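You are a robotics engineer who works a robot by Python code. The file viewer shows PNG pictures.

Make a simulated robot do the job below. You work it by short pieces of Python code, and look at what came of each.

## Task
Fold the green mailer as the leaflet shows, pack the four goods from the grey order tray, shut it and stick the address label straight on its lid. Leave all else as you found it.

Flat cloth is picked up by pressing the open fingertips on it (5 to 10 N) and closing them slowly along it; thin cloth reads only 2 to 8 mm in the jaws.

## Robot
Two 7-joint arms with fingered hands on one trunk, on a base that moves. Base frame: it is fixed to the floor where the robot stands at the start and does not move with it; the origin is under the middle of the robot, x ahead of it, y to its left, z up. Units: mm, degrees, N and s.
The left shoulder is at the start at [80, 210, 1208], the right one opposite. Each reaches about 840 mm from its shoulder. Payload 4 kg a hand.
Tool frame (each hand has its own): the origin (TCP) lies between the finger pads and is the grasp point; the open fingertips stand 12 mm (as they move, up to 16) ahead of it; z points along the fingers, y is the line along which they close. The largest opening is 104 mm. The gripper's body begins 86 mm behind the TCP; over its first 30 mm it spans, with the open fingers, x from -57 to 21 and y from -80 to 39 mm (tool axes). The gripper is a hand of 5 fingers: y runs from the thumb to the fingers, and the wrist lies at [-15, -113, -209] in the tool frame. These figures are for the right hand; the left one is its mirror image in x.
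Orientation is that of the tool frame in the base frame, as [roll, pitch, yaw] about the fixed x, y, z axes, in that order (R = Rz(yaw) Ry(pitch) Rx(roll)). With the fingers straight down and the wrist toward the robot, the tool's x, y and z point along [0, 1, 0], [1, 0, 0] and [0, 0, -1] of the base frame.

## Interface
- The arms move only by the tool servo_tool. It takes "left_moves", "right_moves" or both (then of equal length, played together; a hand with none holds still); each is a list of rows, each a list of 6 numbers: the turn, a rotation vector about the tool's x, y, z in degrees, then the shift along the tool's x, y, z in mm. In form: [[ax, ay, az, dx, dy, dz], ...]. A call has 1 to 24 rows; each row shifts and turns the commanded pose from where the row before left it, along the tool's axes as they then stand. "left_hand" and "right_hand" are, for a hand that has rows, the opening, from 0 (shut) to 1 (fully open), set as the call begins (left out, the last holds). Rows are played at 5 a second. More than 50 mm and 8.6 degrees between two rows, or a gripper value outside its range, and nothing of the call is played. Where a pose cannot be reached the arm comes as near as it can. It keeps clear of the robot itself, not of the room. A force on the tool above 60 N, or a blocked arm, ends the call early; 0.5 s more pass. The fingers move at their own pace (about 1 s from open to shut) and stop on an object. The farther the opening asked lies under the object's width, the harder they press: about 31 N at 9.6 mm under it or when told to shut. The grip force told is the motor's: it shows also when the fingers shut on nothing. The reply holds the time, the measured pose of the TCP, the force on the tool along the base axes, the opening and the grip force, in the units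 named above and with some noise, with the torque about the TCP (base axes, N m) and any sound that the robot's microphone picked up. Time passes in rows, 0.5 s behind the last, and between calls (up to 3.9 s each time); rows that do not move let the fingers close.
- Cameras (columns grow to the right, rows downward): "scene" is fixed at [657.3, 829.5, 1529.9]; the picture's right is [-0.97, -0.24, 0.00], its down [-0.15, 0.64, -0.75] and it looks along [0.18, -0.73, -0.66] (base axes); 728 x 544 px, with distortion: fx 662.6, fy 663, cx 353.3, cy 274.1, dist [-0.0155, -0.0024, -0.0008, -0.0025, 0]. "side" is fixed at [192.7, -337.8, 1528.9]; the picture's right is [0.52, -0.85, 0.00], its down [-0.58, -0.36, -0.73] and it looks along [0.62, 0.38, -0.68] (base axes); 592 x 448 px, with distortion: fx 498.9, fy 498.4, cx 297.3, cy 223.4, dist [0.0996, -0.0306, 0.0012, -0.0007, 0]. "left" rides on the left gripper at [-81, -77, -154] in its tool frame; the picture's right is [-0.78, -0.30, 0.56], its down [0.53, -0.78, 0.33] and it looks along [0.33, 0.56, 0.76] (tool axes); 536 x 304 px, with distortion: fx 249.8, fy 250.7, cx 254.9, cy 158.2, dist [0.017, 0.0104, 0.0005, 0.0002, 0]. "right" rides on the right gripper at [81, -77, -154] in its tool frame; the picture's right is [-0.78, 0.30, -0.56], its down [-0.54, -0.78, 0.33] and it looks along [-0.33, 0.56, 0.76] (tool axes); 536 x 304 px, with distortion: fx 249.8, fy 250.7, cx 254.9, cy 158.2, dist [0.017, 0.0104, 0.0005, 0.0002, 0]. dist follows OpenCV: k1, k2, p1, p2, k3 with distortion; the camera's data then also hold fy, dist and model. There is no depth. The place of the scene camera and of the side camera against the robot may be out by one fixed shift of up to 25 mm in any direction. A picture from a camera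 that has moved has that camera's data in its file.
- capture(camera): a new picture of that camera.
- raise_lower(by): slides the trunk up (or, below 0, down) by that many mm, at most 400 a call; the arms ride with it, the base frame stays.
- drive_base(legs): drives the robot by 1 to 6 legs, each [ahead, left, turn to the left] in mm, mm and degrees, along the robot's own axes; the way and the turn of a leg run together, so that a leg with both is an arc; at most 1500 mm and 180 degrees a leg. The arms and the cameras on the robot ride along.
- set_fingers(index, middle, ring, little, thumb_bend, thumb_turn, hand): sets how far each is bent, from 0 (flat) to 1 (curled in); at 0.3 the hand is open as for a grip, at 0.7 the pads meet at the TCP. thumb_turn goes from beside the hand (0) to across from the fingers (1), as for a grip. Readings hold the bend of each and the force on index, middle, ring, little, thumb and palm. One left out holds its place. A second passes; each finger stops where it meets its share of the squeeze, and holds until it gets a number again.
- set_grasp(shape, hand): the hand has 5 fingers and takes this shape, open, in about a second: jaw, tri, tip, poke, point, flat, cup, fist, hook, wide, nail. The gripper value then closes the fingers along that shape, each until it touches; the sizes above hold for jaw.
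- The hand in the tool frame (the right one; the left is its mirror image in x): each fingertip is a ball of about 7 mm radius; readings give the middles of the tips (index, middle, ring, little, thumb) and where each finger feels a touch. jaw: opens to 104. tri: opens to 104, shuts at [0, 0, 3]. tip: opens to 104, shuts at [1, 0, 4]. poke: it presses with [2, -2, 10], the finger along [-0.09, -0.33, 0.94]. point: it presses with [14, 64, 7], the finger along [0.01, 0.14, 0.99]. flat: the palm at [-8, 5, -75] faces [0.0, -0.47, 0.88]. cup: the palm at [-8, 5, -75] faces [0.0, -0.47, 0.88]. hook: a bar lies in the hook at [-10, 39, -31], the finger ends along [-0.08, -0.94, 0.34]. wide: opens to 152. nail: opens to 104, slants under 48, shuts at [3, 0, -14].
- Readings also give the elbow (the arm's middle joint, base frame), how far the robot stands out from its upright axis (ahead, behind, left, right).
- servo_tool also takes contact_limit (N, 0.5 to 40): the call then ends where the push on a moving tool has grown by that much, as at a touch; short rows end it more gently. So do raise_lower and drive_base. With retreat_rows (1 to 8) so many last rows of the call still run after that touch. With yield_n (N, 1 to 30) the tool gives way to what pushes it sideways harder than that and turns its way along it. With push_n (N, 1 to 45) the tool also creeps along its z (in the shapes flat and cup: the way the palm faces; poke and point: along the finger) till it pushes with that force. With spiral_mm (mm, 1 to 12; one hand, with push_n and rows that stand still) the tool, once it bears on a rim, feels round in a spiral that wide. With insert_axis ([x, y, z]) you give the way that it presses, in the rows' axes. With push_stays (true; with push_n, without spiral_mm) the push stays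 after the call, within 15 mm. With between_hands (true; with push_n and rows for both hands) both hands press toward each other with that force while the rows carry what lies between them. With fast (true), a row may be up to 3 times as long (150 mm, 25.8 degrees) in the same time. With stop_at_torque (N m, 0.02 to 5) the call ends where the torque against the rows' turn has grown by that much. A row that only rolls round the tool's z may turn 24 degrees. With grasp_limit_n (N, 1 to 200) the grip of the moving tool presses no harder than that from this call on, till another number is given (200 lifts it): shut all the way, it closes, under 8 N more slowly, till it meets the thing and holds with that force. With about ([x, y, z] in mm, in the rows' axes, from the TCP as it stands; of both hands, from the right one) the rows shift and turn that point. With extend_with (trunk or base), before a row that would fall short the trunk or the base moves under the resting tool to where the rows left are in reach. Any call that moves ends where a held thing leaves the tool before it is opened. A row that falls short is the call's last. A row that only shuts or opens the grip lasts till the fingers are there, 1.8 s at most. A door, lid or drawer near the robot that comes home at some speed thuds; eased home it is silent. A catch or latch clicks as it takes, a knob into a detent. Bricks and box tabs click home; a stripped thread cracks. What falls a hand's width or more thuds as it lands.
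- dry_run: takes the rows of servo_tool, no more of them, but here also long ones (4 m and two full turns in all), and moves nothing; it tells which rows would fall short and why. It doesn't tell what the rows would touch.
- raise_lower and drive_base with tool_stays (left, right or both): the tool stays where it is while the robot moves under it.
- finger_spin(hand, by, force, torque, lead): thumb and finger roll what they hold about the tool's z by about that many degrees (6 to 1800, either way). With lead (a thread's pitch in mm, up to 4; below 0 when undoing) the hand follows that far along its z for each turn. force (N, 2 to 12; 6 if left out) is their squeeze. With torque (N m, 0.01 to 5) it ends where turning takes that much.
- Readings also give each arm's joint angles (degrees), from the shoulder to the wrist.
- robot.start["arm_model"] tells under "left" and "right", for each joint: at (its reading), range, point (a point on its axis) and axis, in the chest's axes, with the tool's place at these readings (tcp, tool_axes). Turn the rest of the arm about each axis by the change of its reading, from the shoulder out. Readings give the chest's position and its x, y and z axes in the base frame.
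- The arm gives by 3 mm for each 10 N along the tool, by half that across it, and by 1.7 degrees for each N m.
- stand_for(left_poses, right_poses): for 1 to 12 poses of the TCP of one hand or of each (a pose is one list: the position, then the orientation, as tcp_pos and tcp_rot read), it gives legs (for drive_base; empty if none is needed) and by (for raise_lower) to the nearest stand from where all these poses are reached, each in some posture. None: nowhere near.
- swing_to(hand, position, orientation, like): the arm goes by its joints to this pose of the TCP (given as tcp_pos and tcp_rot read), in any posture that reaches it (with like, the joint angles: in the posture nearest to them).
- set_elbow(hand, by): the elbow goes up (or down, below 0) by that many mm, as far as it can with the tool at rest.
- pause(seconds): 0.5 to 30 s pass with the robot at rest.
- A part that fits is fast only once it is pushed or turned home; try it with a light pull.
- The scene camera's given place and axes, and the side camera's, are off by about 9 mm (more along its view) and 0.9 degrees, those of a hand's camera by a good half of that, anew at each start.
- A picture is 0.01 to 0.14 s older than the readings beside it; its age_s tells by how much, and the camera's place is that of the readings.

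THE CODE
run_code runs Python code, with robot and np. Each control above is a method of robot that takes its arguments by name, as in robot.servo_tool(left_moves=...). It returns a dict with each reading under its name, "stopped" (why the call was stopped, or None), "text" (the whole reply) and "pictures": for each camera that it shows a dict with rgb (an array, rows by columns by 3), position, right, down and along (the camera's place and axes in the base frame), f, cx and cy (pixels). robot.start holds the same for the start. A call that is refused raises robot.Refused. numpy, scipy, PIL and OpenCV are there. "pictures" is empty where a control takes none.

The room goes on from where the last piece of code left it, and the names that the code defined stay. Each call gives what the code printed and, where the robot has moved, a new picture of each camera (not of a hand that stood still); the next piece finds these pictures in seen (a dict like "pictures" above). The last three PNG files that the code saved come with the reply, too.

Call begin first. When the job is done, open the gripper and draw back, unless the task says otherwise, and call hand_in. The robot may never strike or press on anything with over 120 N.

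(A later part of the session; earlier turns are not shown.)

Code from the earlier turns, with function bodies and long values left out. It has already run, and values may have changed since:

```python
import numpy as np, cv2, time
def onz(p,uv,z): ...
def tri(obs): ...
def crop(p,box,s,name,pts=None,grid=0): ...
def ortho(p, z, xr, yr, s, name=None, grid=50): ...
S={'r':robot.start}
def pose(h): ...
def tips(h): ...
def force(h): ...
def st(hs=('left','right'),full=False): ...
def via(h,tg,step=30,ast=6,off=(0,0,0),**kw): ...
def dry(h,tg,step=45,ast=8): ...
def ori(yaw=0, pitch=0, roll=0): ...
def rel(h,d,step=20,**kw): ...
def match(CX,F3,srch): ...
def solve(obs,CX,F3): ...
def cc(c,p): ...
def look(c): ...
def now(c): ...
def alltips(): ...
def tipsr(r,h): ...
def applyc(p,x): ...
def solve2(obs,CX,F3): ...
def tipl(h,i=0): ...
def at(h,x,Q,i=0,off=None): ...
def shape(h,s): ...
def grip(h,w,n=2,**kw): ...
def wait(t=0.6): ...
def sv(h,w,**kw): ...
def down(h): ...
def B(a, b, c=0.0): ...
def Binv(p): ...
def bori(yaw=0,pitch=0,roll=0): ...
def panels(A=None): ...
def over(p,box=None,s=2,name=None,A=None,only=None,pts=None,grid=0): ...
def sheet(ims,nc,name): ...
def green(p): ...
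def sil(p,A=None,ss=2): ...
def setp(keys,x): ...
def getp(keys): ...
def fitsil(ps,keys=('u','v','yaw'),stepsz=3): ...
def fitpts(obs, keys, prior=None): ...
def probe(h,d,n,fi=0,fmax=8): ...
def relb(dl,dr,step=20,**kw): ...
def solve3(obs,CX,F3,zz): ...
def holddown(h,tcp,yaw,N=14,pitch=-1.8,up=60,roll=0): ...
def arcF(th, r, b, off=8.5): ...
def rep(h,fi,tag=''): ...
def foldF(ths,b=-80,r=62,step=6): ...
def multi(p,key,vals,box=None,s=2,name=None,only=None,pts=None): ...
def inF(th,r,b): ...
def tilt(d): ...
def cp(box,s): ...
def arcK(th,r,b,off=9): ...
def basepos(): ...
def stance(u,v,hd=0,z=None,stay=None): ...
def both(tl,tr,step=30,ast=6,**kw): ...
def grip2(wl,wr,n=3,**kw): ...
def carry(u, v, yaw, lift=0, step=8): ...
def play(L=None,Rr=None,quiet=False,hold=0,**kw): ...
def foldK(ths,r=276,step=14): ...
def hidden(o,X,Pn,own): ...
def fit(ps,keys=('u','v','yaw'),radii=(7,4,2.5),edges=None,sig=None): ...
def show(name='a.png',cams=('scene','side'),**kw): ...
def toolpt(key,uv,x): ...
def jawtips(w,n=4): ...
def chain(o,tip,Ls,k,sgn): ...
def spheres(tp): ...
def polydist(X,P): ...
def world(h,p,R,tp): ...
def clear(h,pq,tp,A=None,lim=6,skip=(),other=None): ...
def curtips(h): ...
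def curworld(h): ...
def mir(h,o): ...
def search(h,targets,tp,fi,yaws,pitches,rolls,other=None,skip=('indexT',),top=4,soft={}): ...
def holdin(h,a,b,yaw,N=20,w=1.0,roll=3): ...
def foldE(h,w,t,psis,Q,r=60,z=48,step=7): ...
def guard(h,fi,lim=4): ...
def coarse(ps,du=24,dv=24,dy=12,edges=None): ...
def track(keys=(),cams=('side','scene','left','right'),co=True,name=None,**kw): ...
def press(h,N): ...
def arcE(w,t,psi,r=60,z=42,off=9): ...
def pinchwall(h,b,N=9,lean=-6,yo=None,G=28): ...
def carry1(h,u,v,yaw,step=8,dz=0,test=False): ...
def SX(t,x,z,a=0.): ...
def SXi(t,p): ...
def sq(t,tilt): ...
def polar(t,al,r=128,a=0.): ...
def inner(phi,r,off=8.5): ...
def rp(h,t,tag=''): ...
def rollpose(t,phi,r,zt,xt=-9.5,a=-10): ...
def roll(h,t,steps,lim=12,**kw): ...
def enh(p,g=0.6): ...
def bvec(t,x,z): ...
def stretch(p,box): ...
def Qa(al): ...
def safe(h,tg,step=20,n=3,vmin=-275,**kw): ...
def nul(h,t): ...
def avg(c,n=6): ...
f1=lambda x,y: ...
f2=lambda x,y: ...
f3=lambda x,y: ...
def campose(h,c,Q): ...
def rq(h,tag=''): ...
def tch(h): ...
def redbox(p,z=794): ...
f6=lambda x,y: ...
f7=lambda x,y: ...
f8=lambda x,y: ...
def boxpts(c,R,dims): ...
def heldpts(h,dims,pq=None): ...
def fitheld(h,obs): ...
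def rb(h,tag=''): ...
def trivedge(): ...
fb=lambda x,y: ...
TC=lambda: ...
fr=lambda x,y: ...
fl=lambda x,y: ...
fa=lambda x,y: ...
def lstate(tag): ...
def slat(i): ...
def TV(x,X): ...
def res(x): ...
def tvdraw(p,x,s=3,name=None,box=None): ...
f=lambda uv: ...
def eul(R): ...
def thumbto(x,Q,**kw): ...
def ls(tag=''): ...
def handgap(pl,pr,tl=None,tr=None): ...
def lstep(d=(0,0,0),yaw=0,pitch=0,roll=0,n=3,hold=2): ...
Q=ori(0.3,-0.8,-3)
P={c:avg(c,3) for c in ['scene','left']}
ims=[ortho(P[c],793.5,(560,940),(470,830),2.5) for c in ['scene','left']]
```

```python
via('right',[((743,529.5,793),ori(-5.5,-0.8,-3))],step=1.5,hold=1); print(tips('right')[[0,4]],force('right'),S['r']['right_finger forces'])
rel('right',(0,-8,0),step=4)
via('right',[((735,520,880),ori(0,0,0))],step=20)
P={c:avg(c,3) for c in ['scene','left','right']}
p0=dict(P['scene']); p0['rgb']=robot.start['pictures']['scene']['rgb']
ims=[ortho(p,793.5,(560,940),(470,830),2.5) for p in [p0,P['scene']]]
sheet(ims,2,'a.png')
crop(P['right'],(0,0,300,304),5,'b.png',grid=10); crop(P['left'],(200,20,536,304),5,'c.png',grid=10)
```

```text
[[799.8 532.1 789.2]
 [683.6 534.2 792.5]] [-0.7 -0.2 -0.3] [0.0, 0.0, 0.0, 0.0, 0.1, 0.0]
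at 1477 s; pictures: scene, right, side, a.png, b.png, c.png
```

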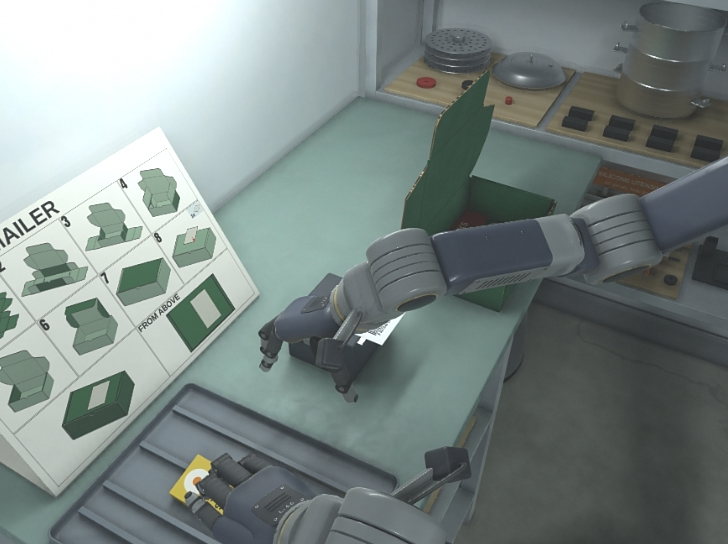

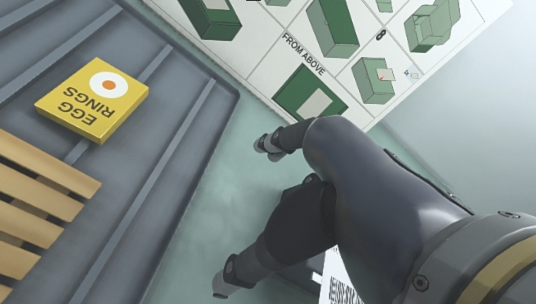

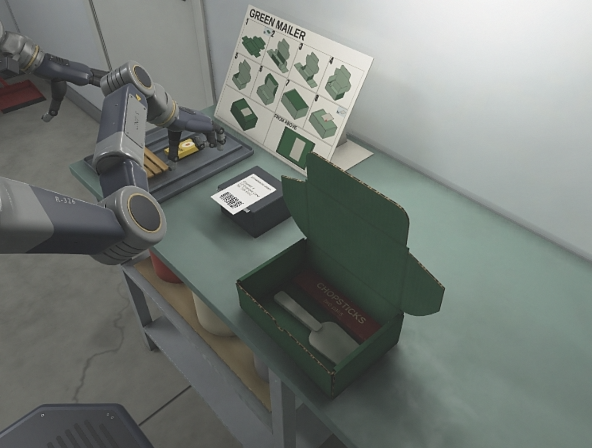

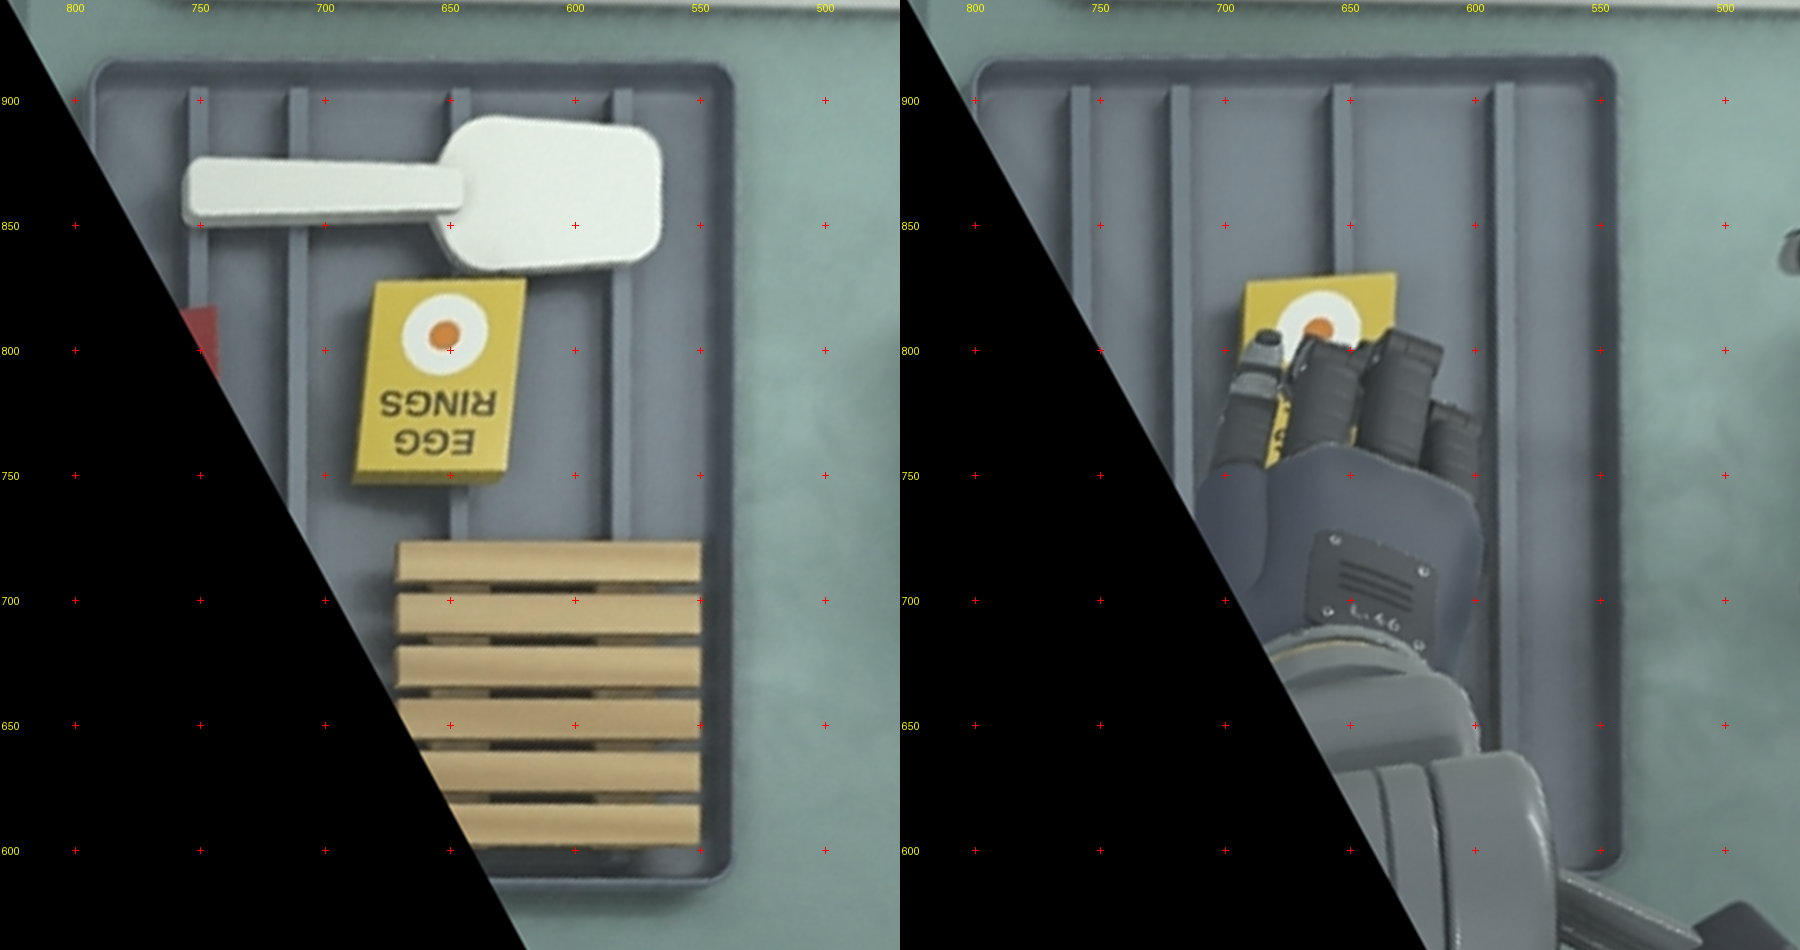

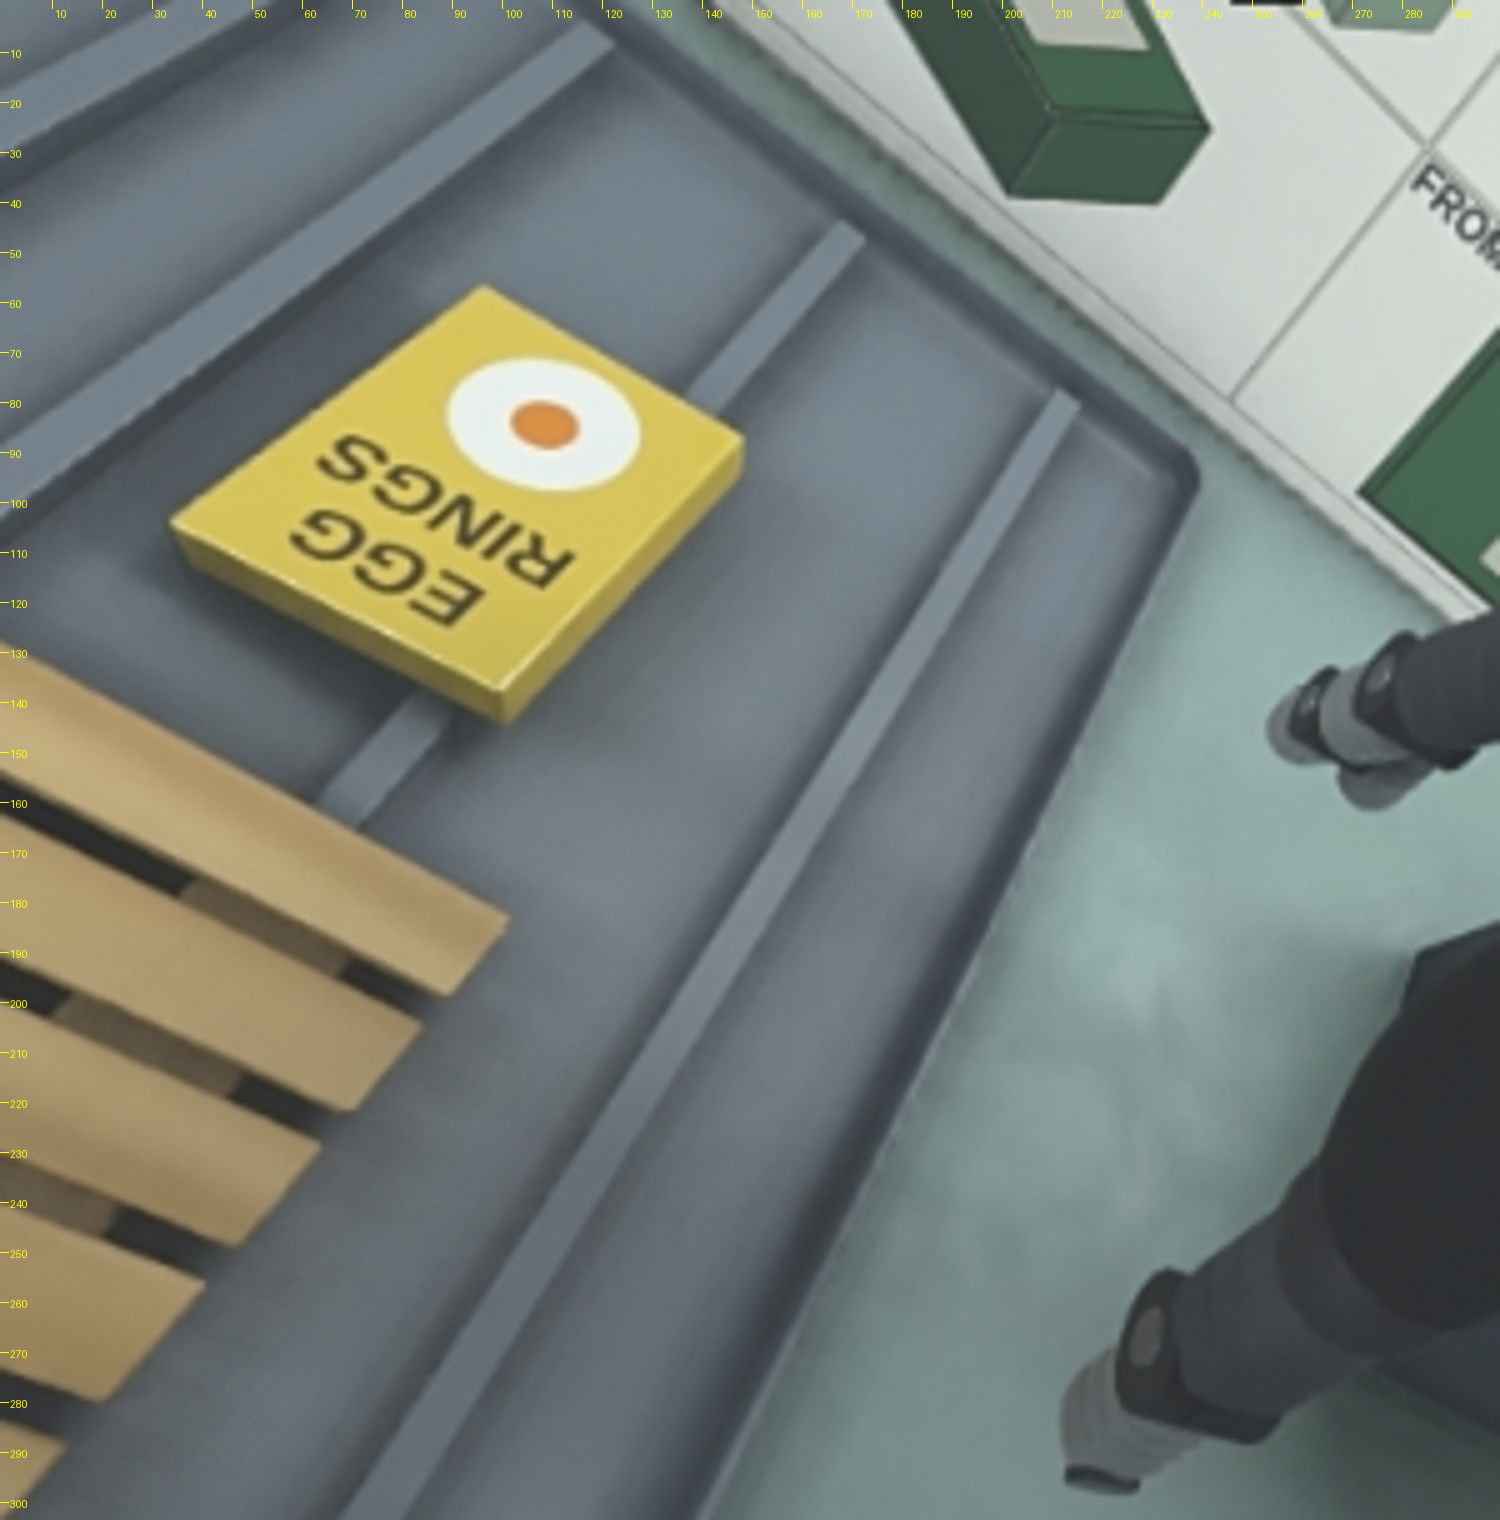

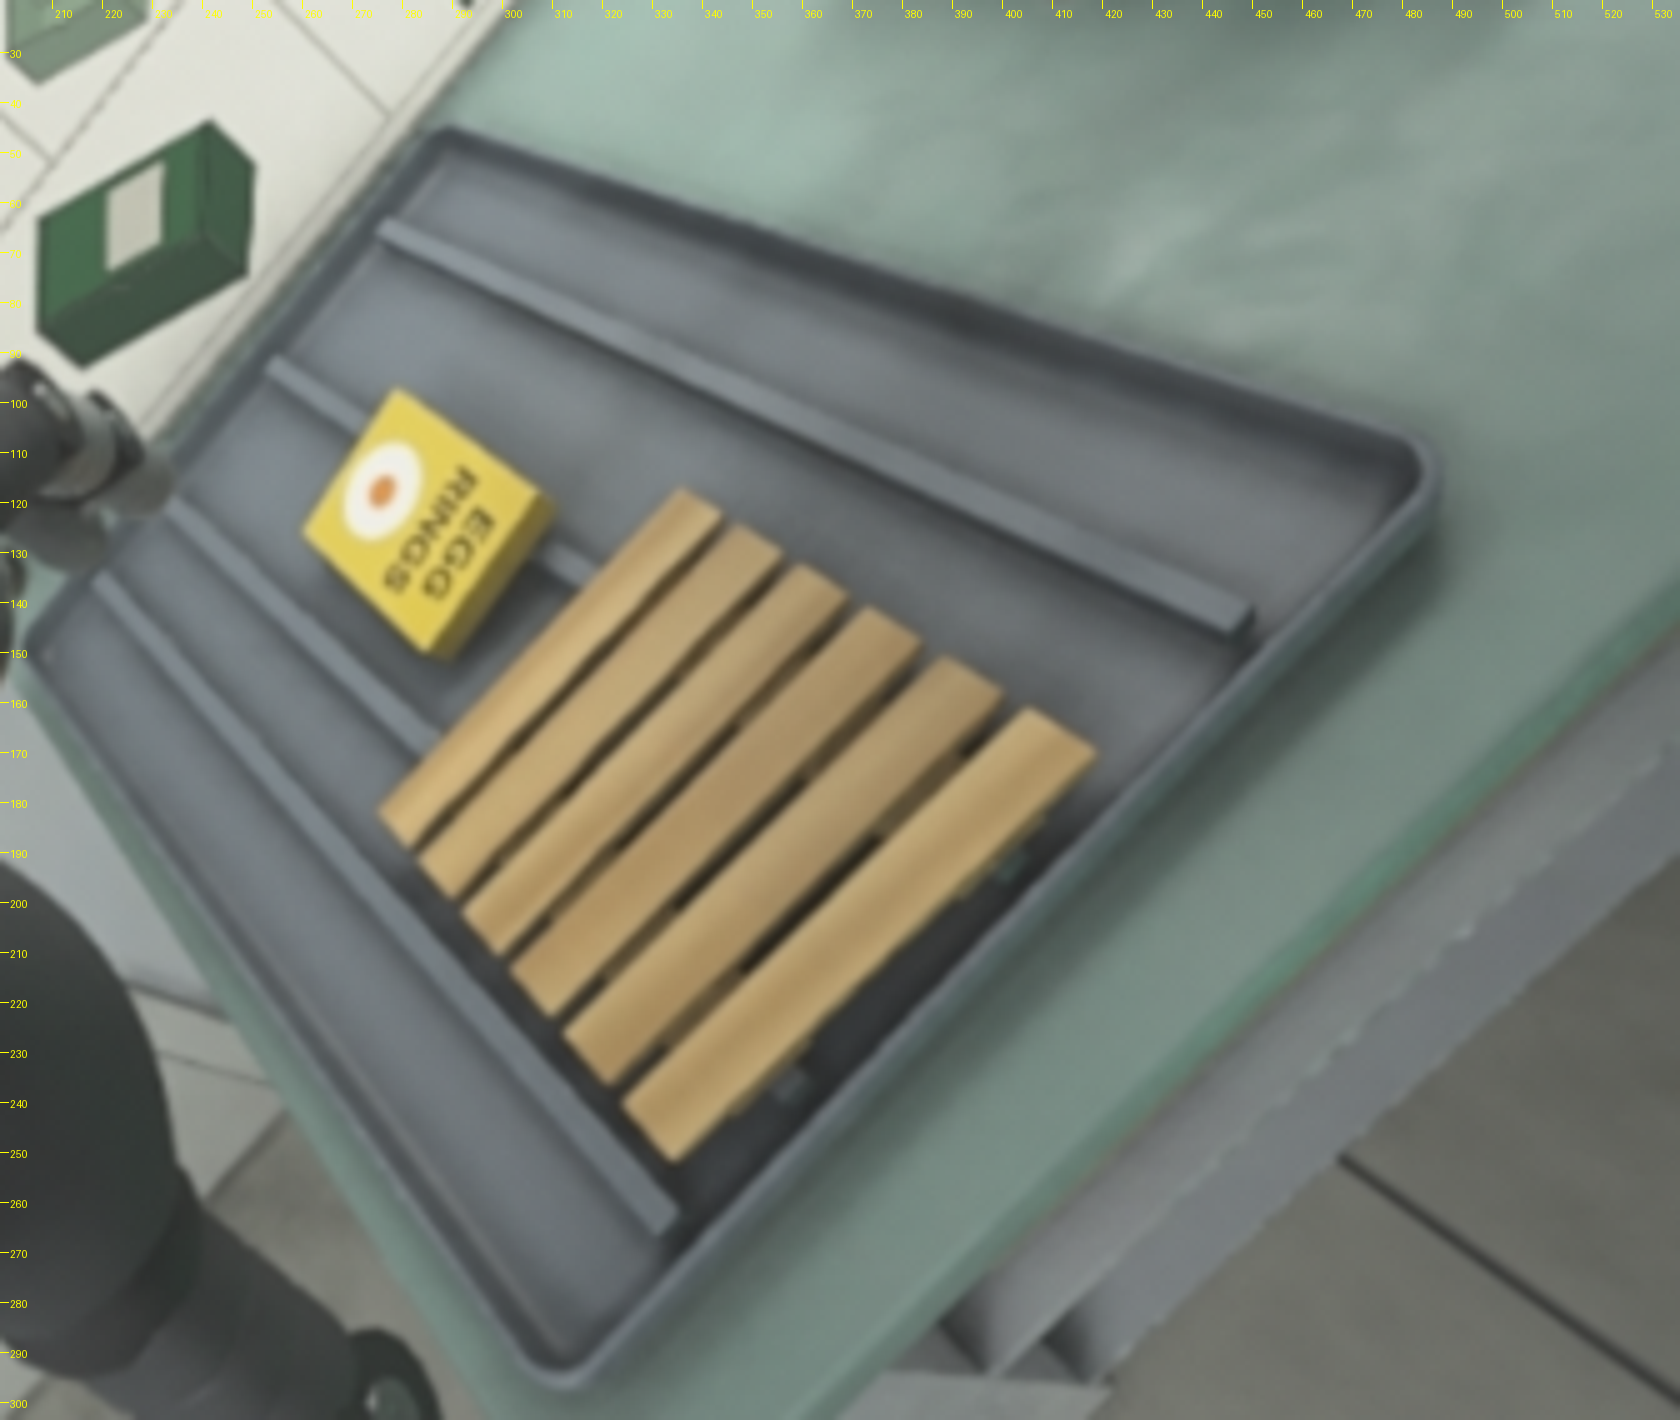

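```python
fr=lambda uv:np.array(uv)/5-.5; fl=lambda uv:np.array(uv)/5-.5+[200,20]
E=[]
for nm,a,b in [('FL',(483,286),(303,530)),('FR',(744,436),(397,387)),('NR',(500,688),(540,490)),('NL',(171,521),(426,653))]:
    X,e=tri([(P['right'],fr(a)),(P['left'],fl(b))]); E.append(X); print(nm,X,e)
E=np.array(E); print(E.mean(0),np.linalg.norm(E-np.roll(E,1,0),axis=1))
print(tri([(P['right'],fr((510,917))),(P['left'],fl((683,487)))]))
for uv in [(683,487),(1098,752),(674,1160),(377,808)]: print(onz(P['left'],fl(uv),800))
print(basepos())
for b in (0,):
  for y in (0,20,40,60,90):
    print(y,dry('right',[((788,665,880),ori(y,0,0)),((788,665,800),ori(y,0,0))]).split('\n')[0][:150])
```

```text
FL [824.6 695.  797.9] [0.1, 0.1]
FR [823.  640.9 808.1] [0.2, 0.2]
NR [748.9 644.  807.2] [0.6, 0.6]
NL [751.9 699.2 794.3] [0.0, 0.0]
[787.1 669.8 801.9] [72.9 55.2 74.2 56.8]
(array([717.5, 621.3, 799.5]), [0.2, 0.2])
[717.1 621.3 800. ]
[597.6 626.8 800. ]
[602.1 746.1 800. ]
[723.4 740.9 800. ]
[ 146.   422.4    0.3 1217.9]
0 right hand would fall short: row 1, 2 (row 1: joint 4 at its end (1 is at the shoulder); short by 40.0 mm and 0.0 degrees; no clear posture reaches th
20 right hand would fall short: row 1, 2 (row 1: joint 4 at its end (1 is at the shoulder); short by 25.0 mm and 3.0 degrees; no clear posture reaches th
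40 right hand would fall short: row 1, 2 (row 1: joint 4 at its end (1 is at the shoulder); short by 20.0 mm and 5.0 degrees; no clear posture reaches th
60 right hand would fall short: row 1, 2 (row 1: joint 4 at its end (1 is at the shoulder); short by 29.0 mm and 11.0 degrees; no clear posture reaches t
90 right hand would fall short: row 1, 2 (row 1: joint 4 at its end (1 is at the shoulder); short by 47.0 mm and 27.0 degrees; no clear posture reaches t
at 1477 s; pictures: scene, side
```

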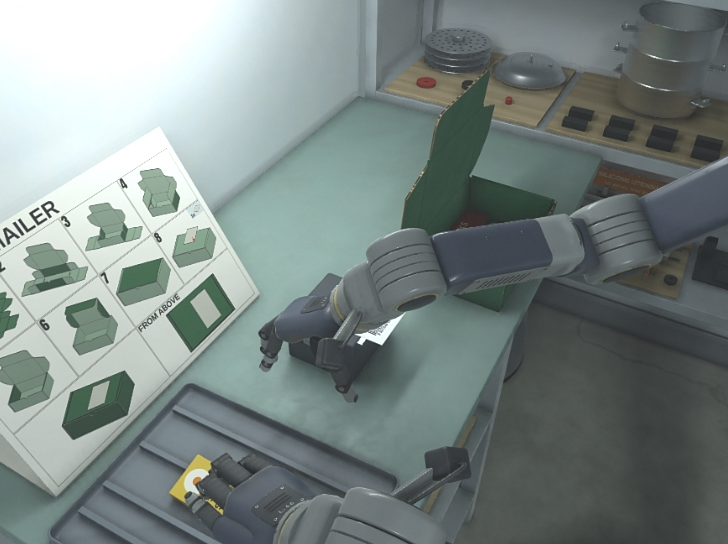

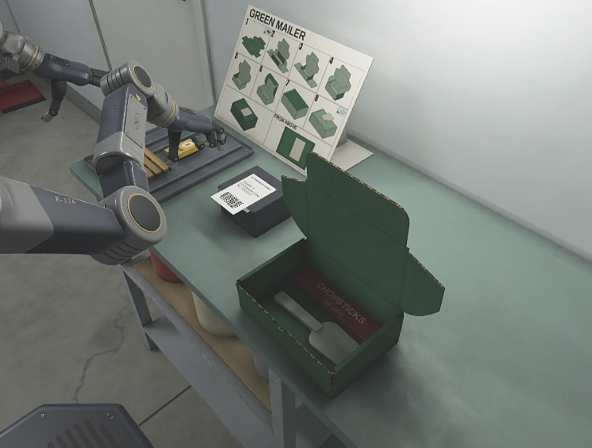

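```python
stance(146,540)
st()
EC=np.array([787,668.5,795.8])
Qe=ori(-2.8,-0.8,-11)
print(Qe[:,2],Qe[:,0])
grip('right',0.84,3); print(np.array(S['r']['right_fingertips']))
tp=EC-Qe@np.array([-1,0,2.5])
print(dry('right',[(tp-Qe[:,2]*60,Qe),(tp,Qe)]))
print(handgap(pose('left'),(tp,Qe)))
via('right',[(tp-Qe[:,2]*45,Qe)],step=20,hold=2)
print(tips('right'))
P={c:avg(c,3) for c in ['left','right']}
crop(P['right'],(100,100,400,304),5,'b.png',grid=10,pts=np.vstack([E,tips('right')[[0,1,4]]+Qe[:,2]*45])); crop(P['left'],(200,0,536,304),4,'c.png',grid=10,pts=np.vstack([E,tips('right')[[0,1,4]]]))
```

```text
base [ 145.7  539.3    0.2 1216.6]
L p [619.3 856.6 930.4] rot [  0.2  -5.  -19.9] F [-0.  -0.2  0.2] w 151.5 ff [0.0, 0.0, 0.0, 0.1, 0.0, 0.0]
R p [733.  637.8 878.2] rot [-0.  -0.4  0.1] F [ 0.3 -1.1 -0.4] w 101.8 ff [0.1, 0.0, 0.0, 0.0, 0.0, 0.1]
[ 0.  -0.2 -1. ] [ 0.1  1.  -0.2]
[[  7.7  52.    5.1]
 [ -8.8  47.3   5.1]
 [-25.4  -6.1 -55.9]
 [-36.3  -8.3 -62. ]
 [ -0.4 -47.3   4. ]]
right hand would fall short: row 1, 2 (row 1: joint 4 at its end (1 is at the shoulder); short by 4.0 mm and 1.0 degrees; the last pose is in reach with the trunk moved by -50.0 mm; with extend_with the robot looks for a place from which the rows are in reach)
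right fingertips at the last pose, as now bent (base frame): [[986.0, 433.0, 793.0], [977.0, 419.0, 797.0], [922.0, 432.0, 858.0], [918.0, 423.0, 866.0], [889.0, 456.0, 794.0]]
('indexT', 'cam', 4)
  >> right hand out of reach, approached as far as the arm can: row 4 (row 4: joint 4 at its end (1 is at the shoulder); short by 6.0 mm and 1.0 degrees)
Traceback (most recent call last):
  File "code191", line 10, in <module>
    via('right',[(tp-Qe[:,2]*45,Qe)],step=20,hold=2)
    ~~~^^^^^^^^^^^^^^^^^^^^^^^^^^^^^^^^^^^^^^^^^^^^^
RuntimeError: out of reach
at 1483 s; pictures: scene, right, left, side
```

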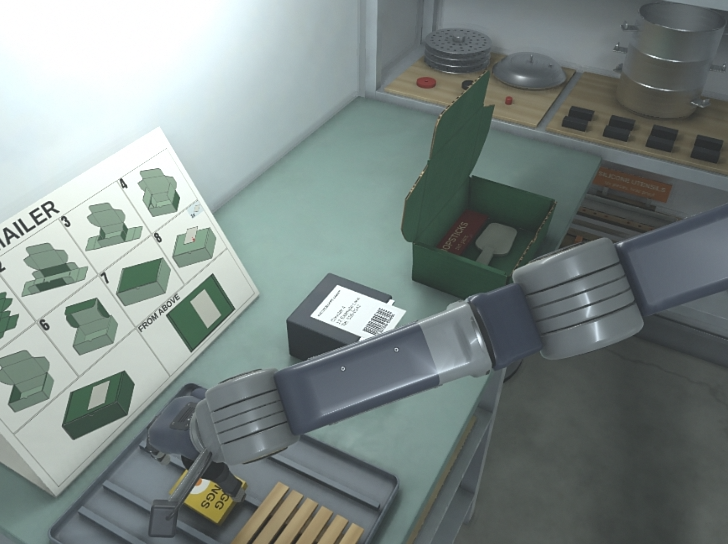

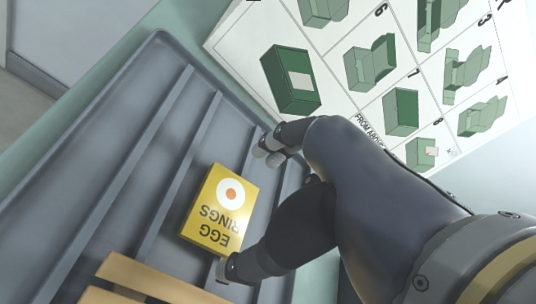

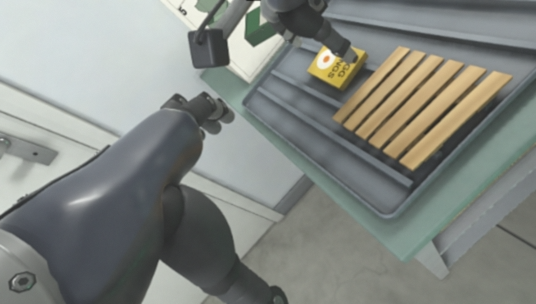

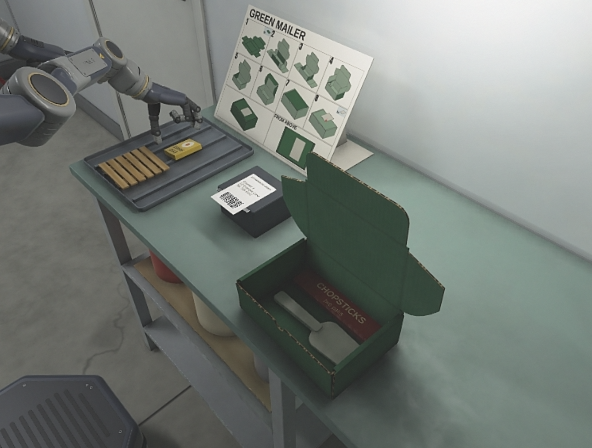

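```python
rel('left',(-70,20,10),step=25)
stance(150,585,stay='right')
print(dry('right',[(tp-Qe[:,2]*45,Qe),(tp,Qe)]).split('\n')[0])
print(handgap(pose('left'),(tp,Qe)))
via('right',[(tp-Qe[:,2]*35,Qe)],step=20,hold=2)
print(tips('right'))
P={c:avg(c,3) for c in ['left','right']}
crop(P['right'],(100,100,400,304),5,'b.png',grid=10,pts=np.vstack([E,tips('right')[[0,1,4]]+Qe[:,2]*35])); crop(P['left'],(200,0,536,304),4,'c.png',grid=10,pts=np.vstack([E,tips('right')[[0,1,4]]]))
```

```text
base [ 145.7  581.5    0.4 1217.7]
every row is in reach
('indexT', 'cam', 96)
[[839.7 682.1 827.3]
 [839.1 665.1 831.3]
 [780.2 663.8 891.1]
 [778.3 653.9 899.7]
 [737.6 678.6 827.9]]
at 1488 s; pictures: scene, right, left, side, b.png, c.png
```

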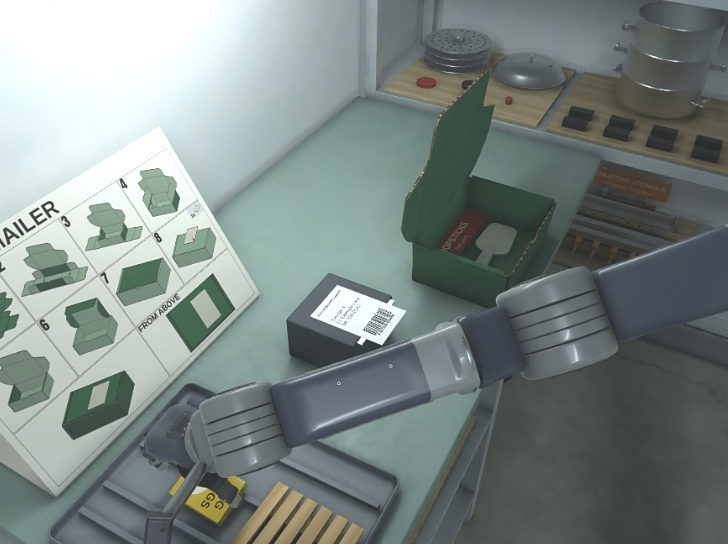

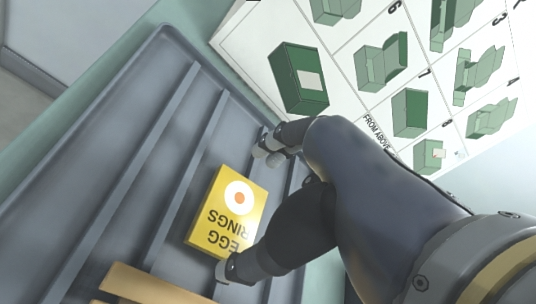

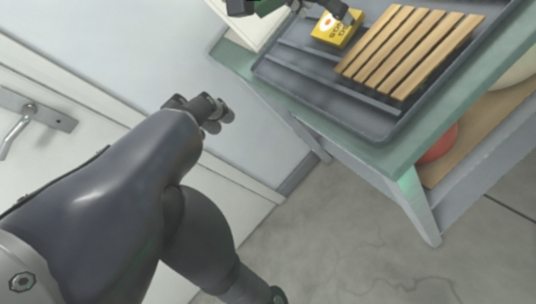

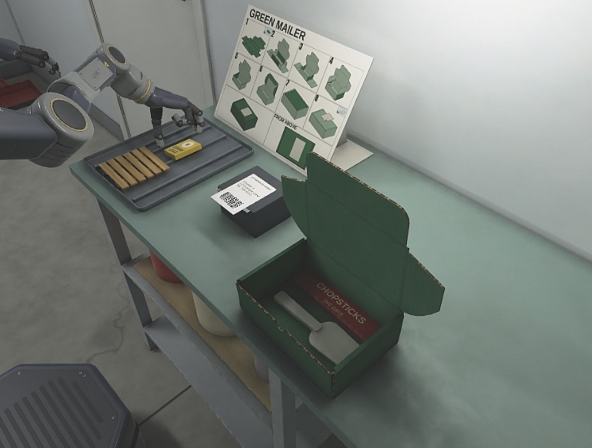

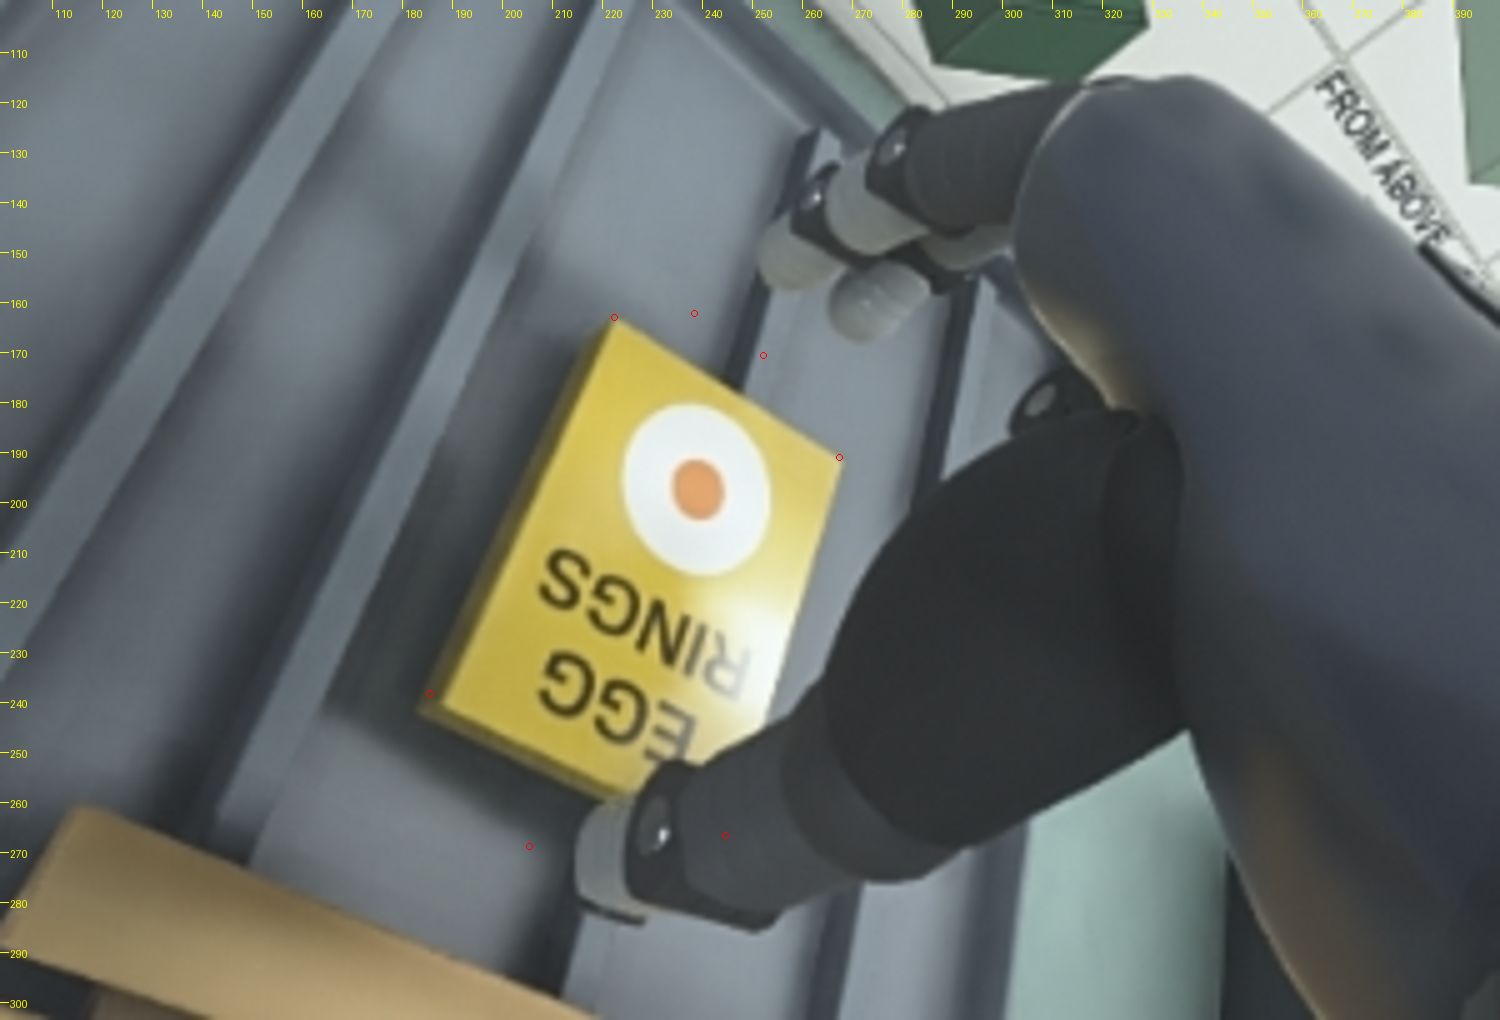

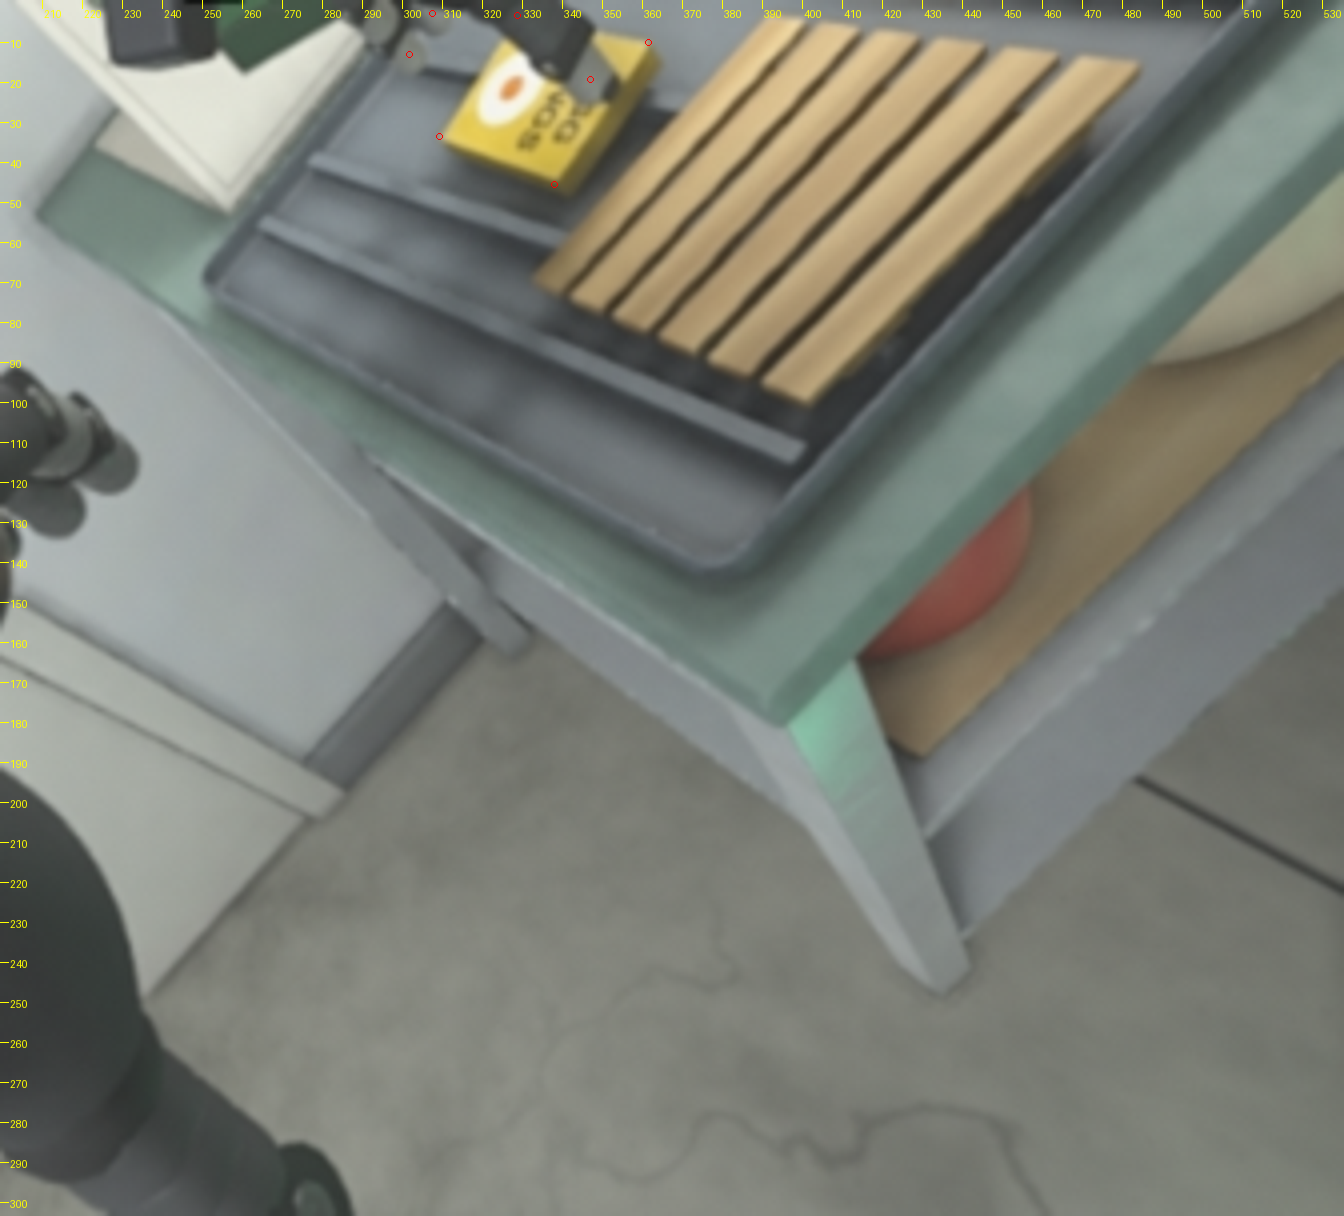

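```python
tp2=tp-Qe[:,2]*2.5+[-0.5,0,0]
via('right',[(tp2,Qe)],step=5,hold=1,contact_limit=4)
print(tips('right')[[0,1,4]],force('right'),S['r']['right_finger forces'])
grip('right',0.45,7,grasp_limit_n=11); st(('right',)); print(tips('right')[[0,1,4]])
rel('right',(0,4,24),step=6,hold=1); st(('right',))
P={c:look(c) for c in ['right']}
crop(P['right'],(100,100,400,304),5,'b.png',grid=10)
```

```text
[[837.2 676.3 797.3]
 [836.6 659.4 801.3]
 [735.1 672.8 797.6]] [0.3 1.  2.7] [0.0, 2.0, 0.0, 0.1, 0.0, 0.0]
R p [787.5 670.2 801.2] rot [-11.2  -1.1  -2.8] F [ 0.  -0.1  2.3] w 71.3 ff [5.5, 7.2, 0.0, 0.0, 9.6, 0.0]
[[828.5 676.1 795.8]
 [829.8 658.8 800. ]
 [744.9 671.  797.4]]
R p [786.3 674.2 824.6] rot [-11.1  -0.7  -2.8] F [ 0.6 -0.2 -0.8] w 71.3 ff [5.5, 4.3, 0.0, 0.0, 9.6, 0.1]
at 1493 s; pictures: scene, right, side, b.png
```

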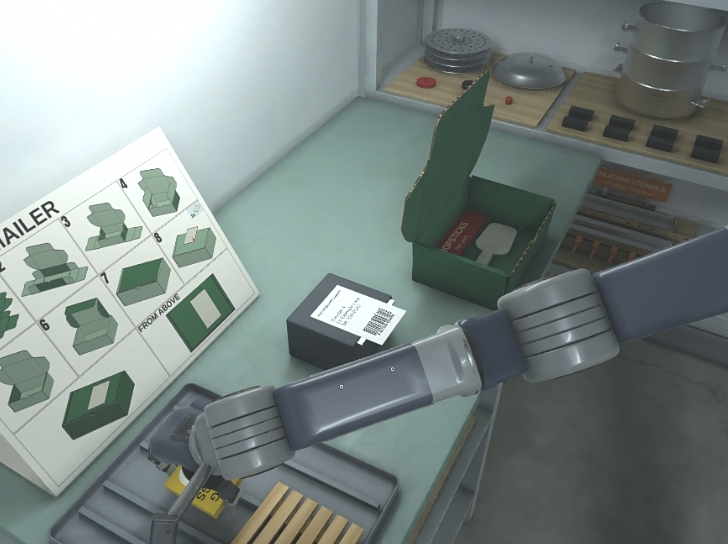

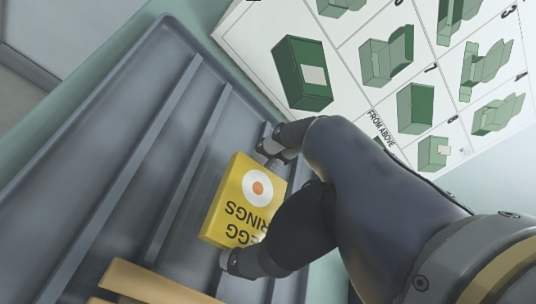

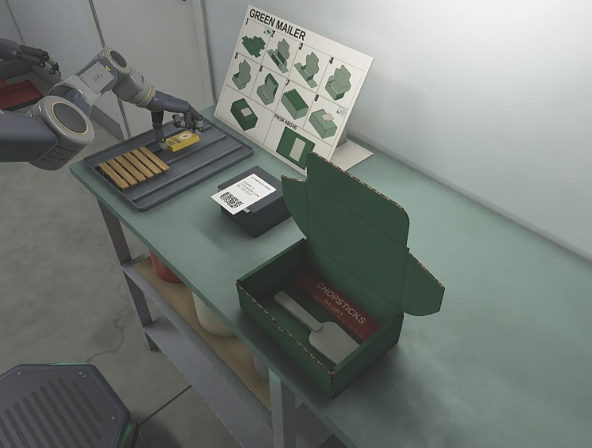

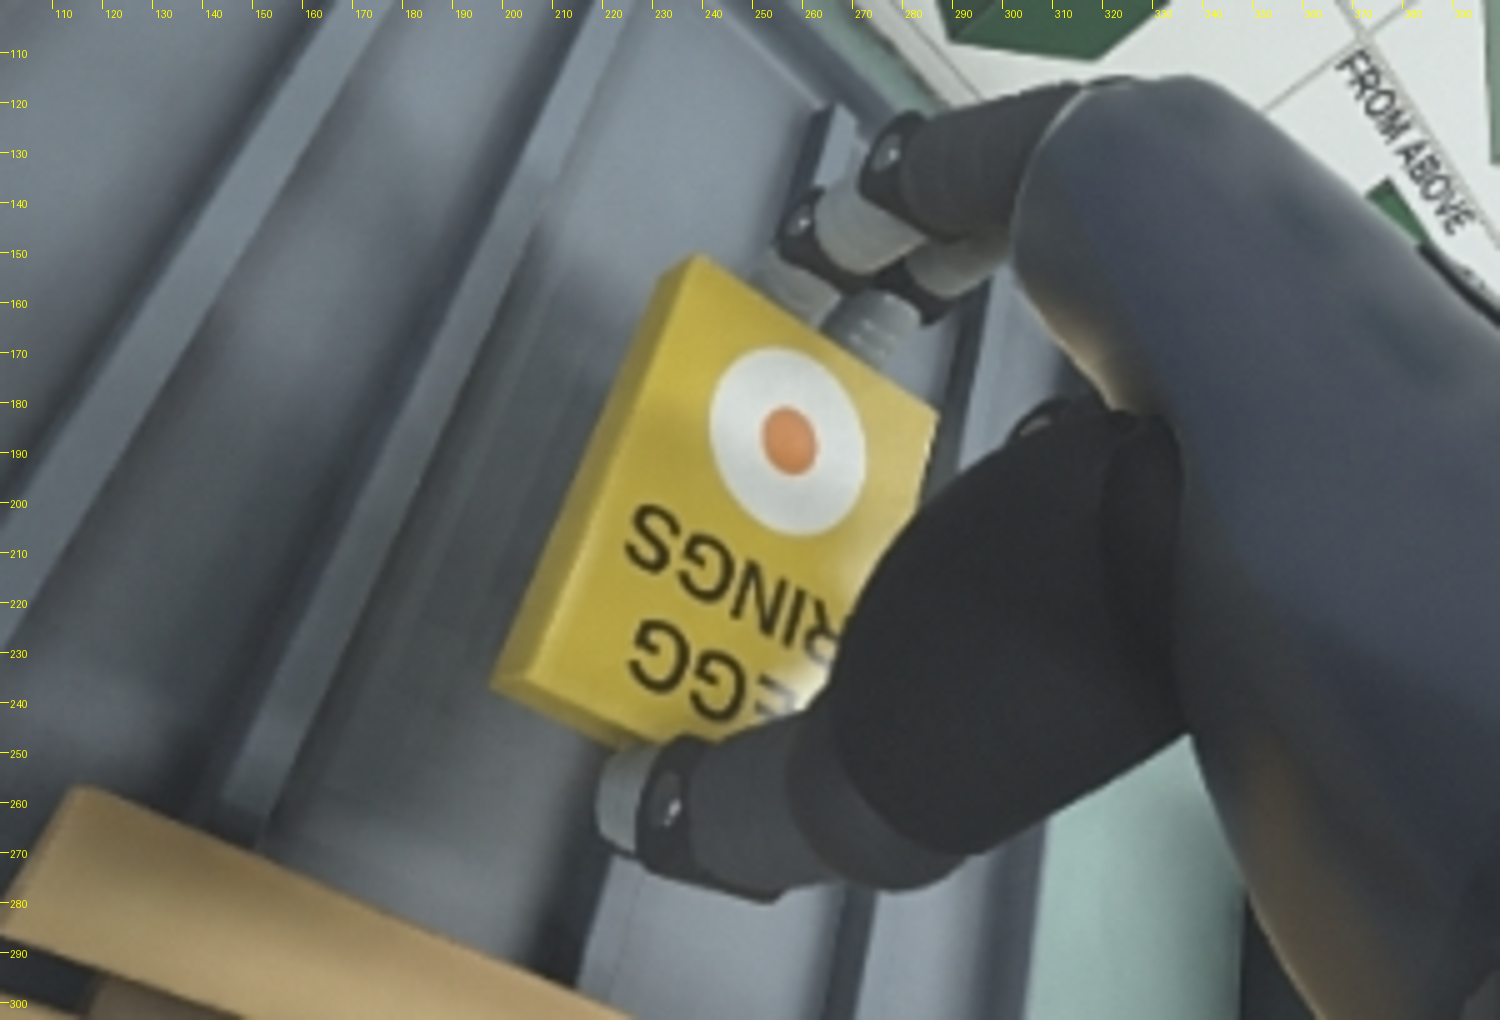

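```python
rel('right',(0,0,50),step=15)
via('right',[((665,490,905),ori(0,0,0))],step=22,ast=4,hold=1); st(('right',))
grip('left',0.88,3,grasp_limit_n=12); print(np.array(S['r']['left_fingertips']))
Qt=ori(-2.5,-0.5,0)
print(handgap((np.array([665,686,800.]),Qt),pose('right')))
print(dry('left',[((665,686,850),Qt),((665,686,797),Qt),((688,686,797),Qt)]).split('\n')[0])
via('left',[((640,720,900),Qt),((665,686,835),Qt)],step=22,hold=2)
print(tips('left'))
P={c:avg(c,3) for c in ['left','right']}
TX=np.array([660,683.8,800,0,0,-2.5])
tvdraw(P['right'],TX,name='a.png'); tvdraw(P['left'],TX,name='b.png')
```

```text
R p [662.6 489.2 905.1] rot [-0.2 -0.1 -0.1] F [-0.  -0.2 -0.1] w 69.4 ff [5.2, 4.8, 0.1, 0.1, 10.1, 0.1]
[[ -5.1  73.1  -6.3]
 [ 11.2  73.9  -5.1]
 [ 27.7  75.2  -8.7]
 [ 43.2  71.6 -30.5]
 [  0.5 -73.5  -6.4]]
('cam', 'cam', 56)
every row is in reach
[[737.2 674.8 842. ]
 [738.8 691.  840.8]
 [740.8 707.4 844.5]
 [737.6 723.  866.2]
 [591.1 687.  840.3]]
at 1503 s; pictures: scene, right, left, side, a.png, b.png
```

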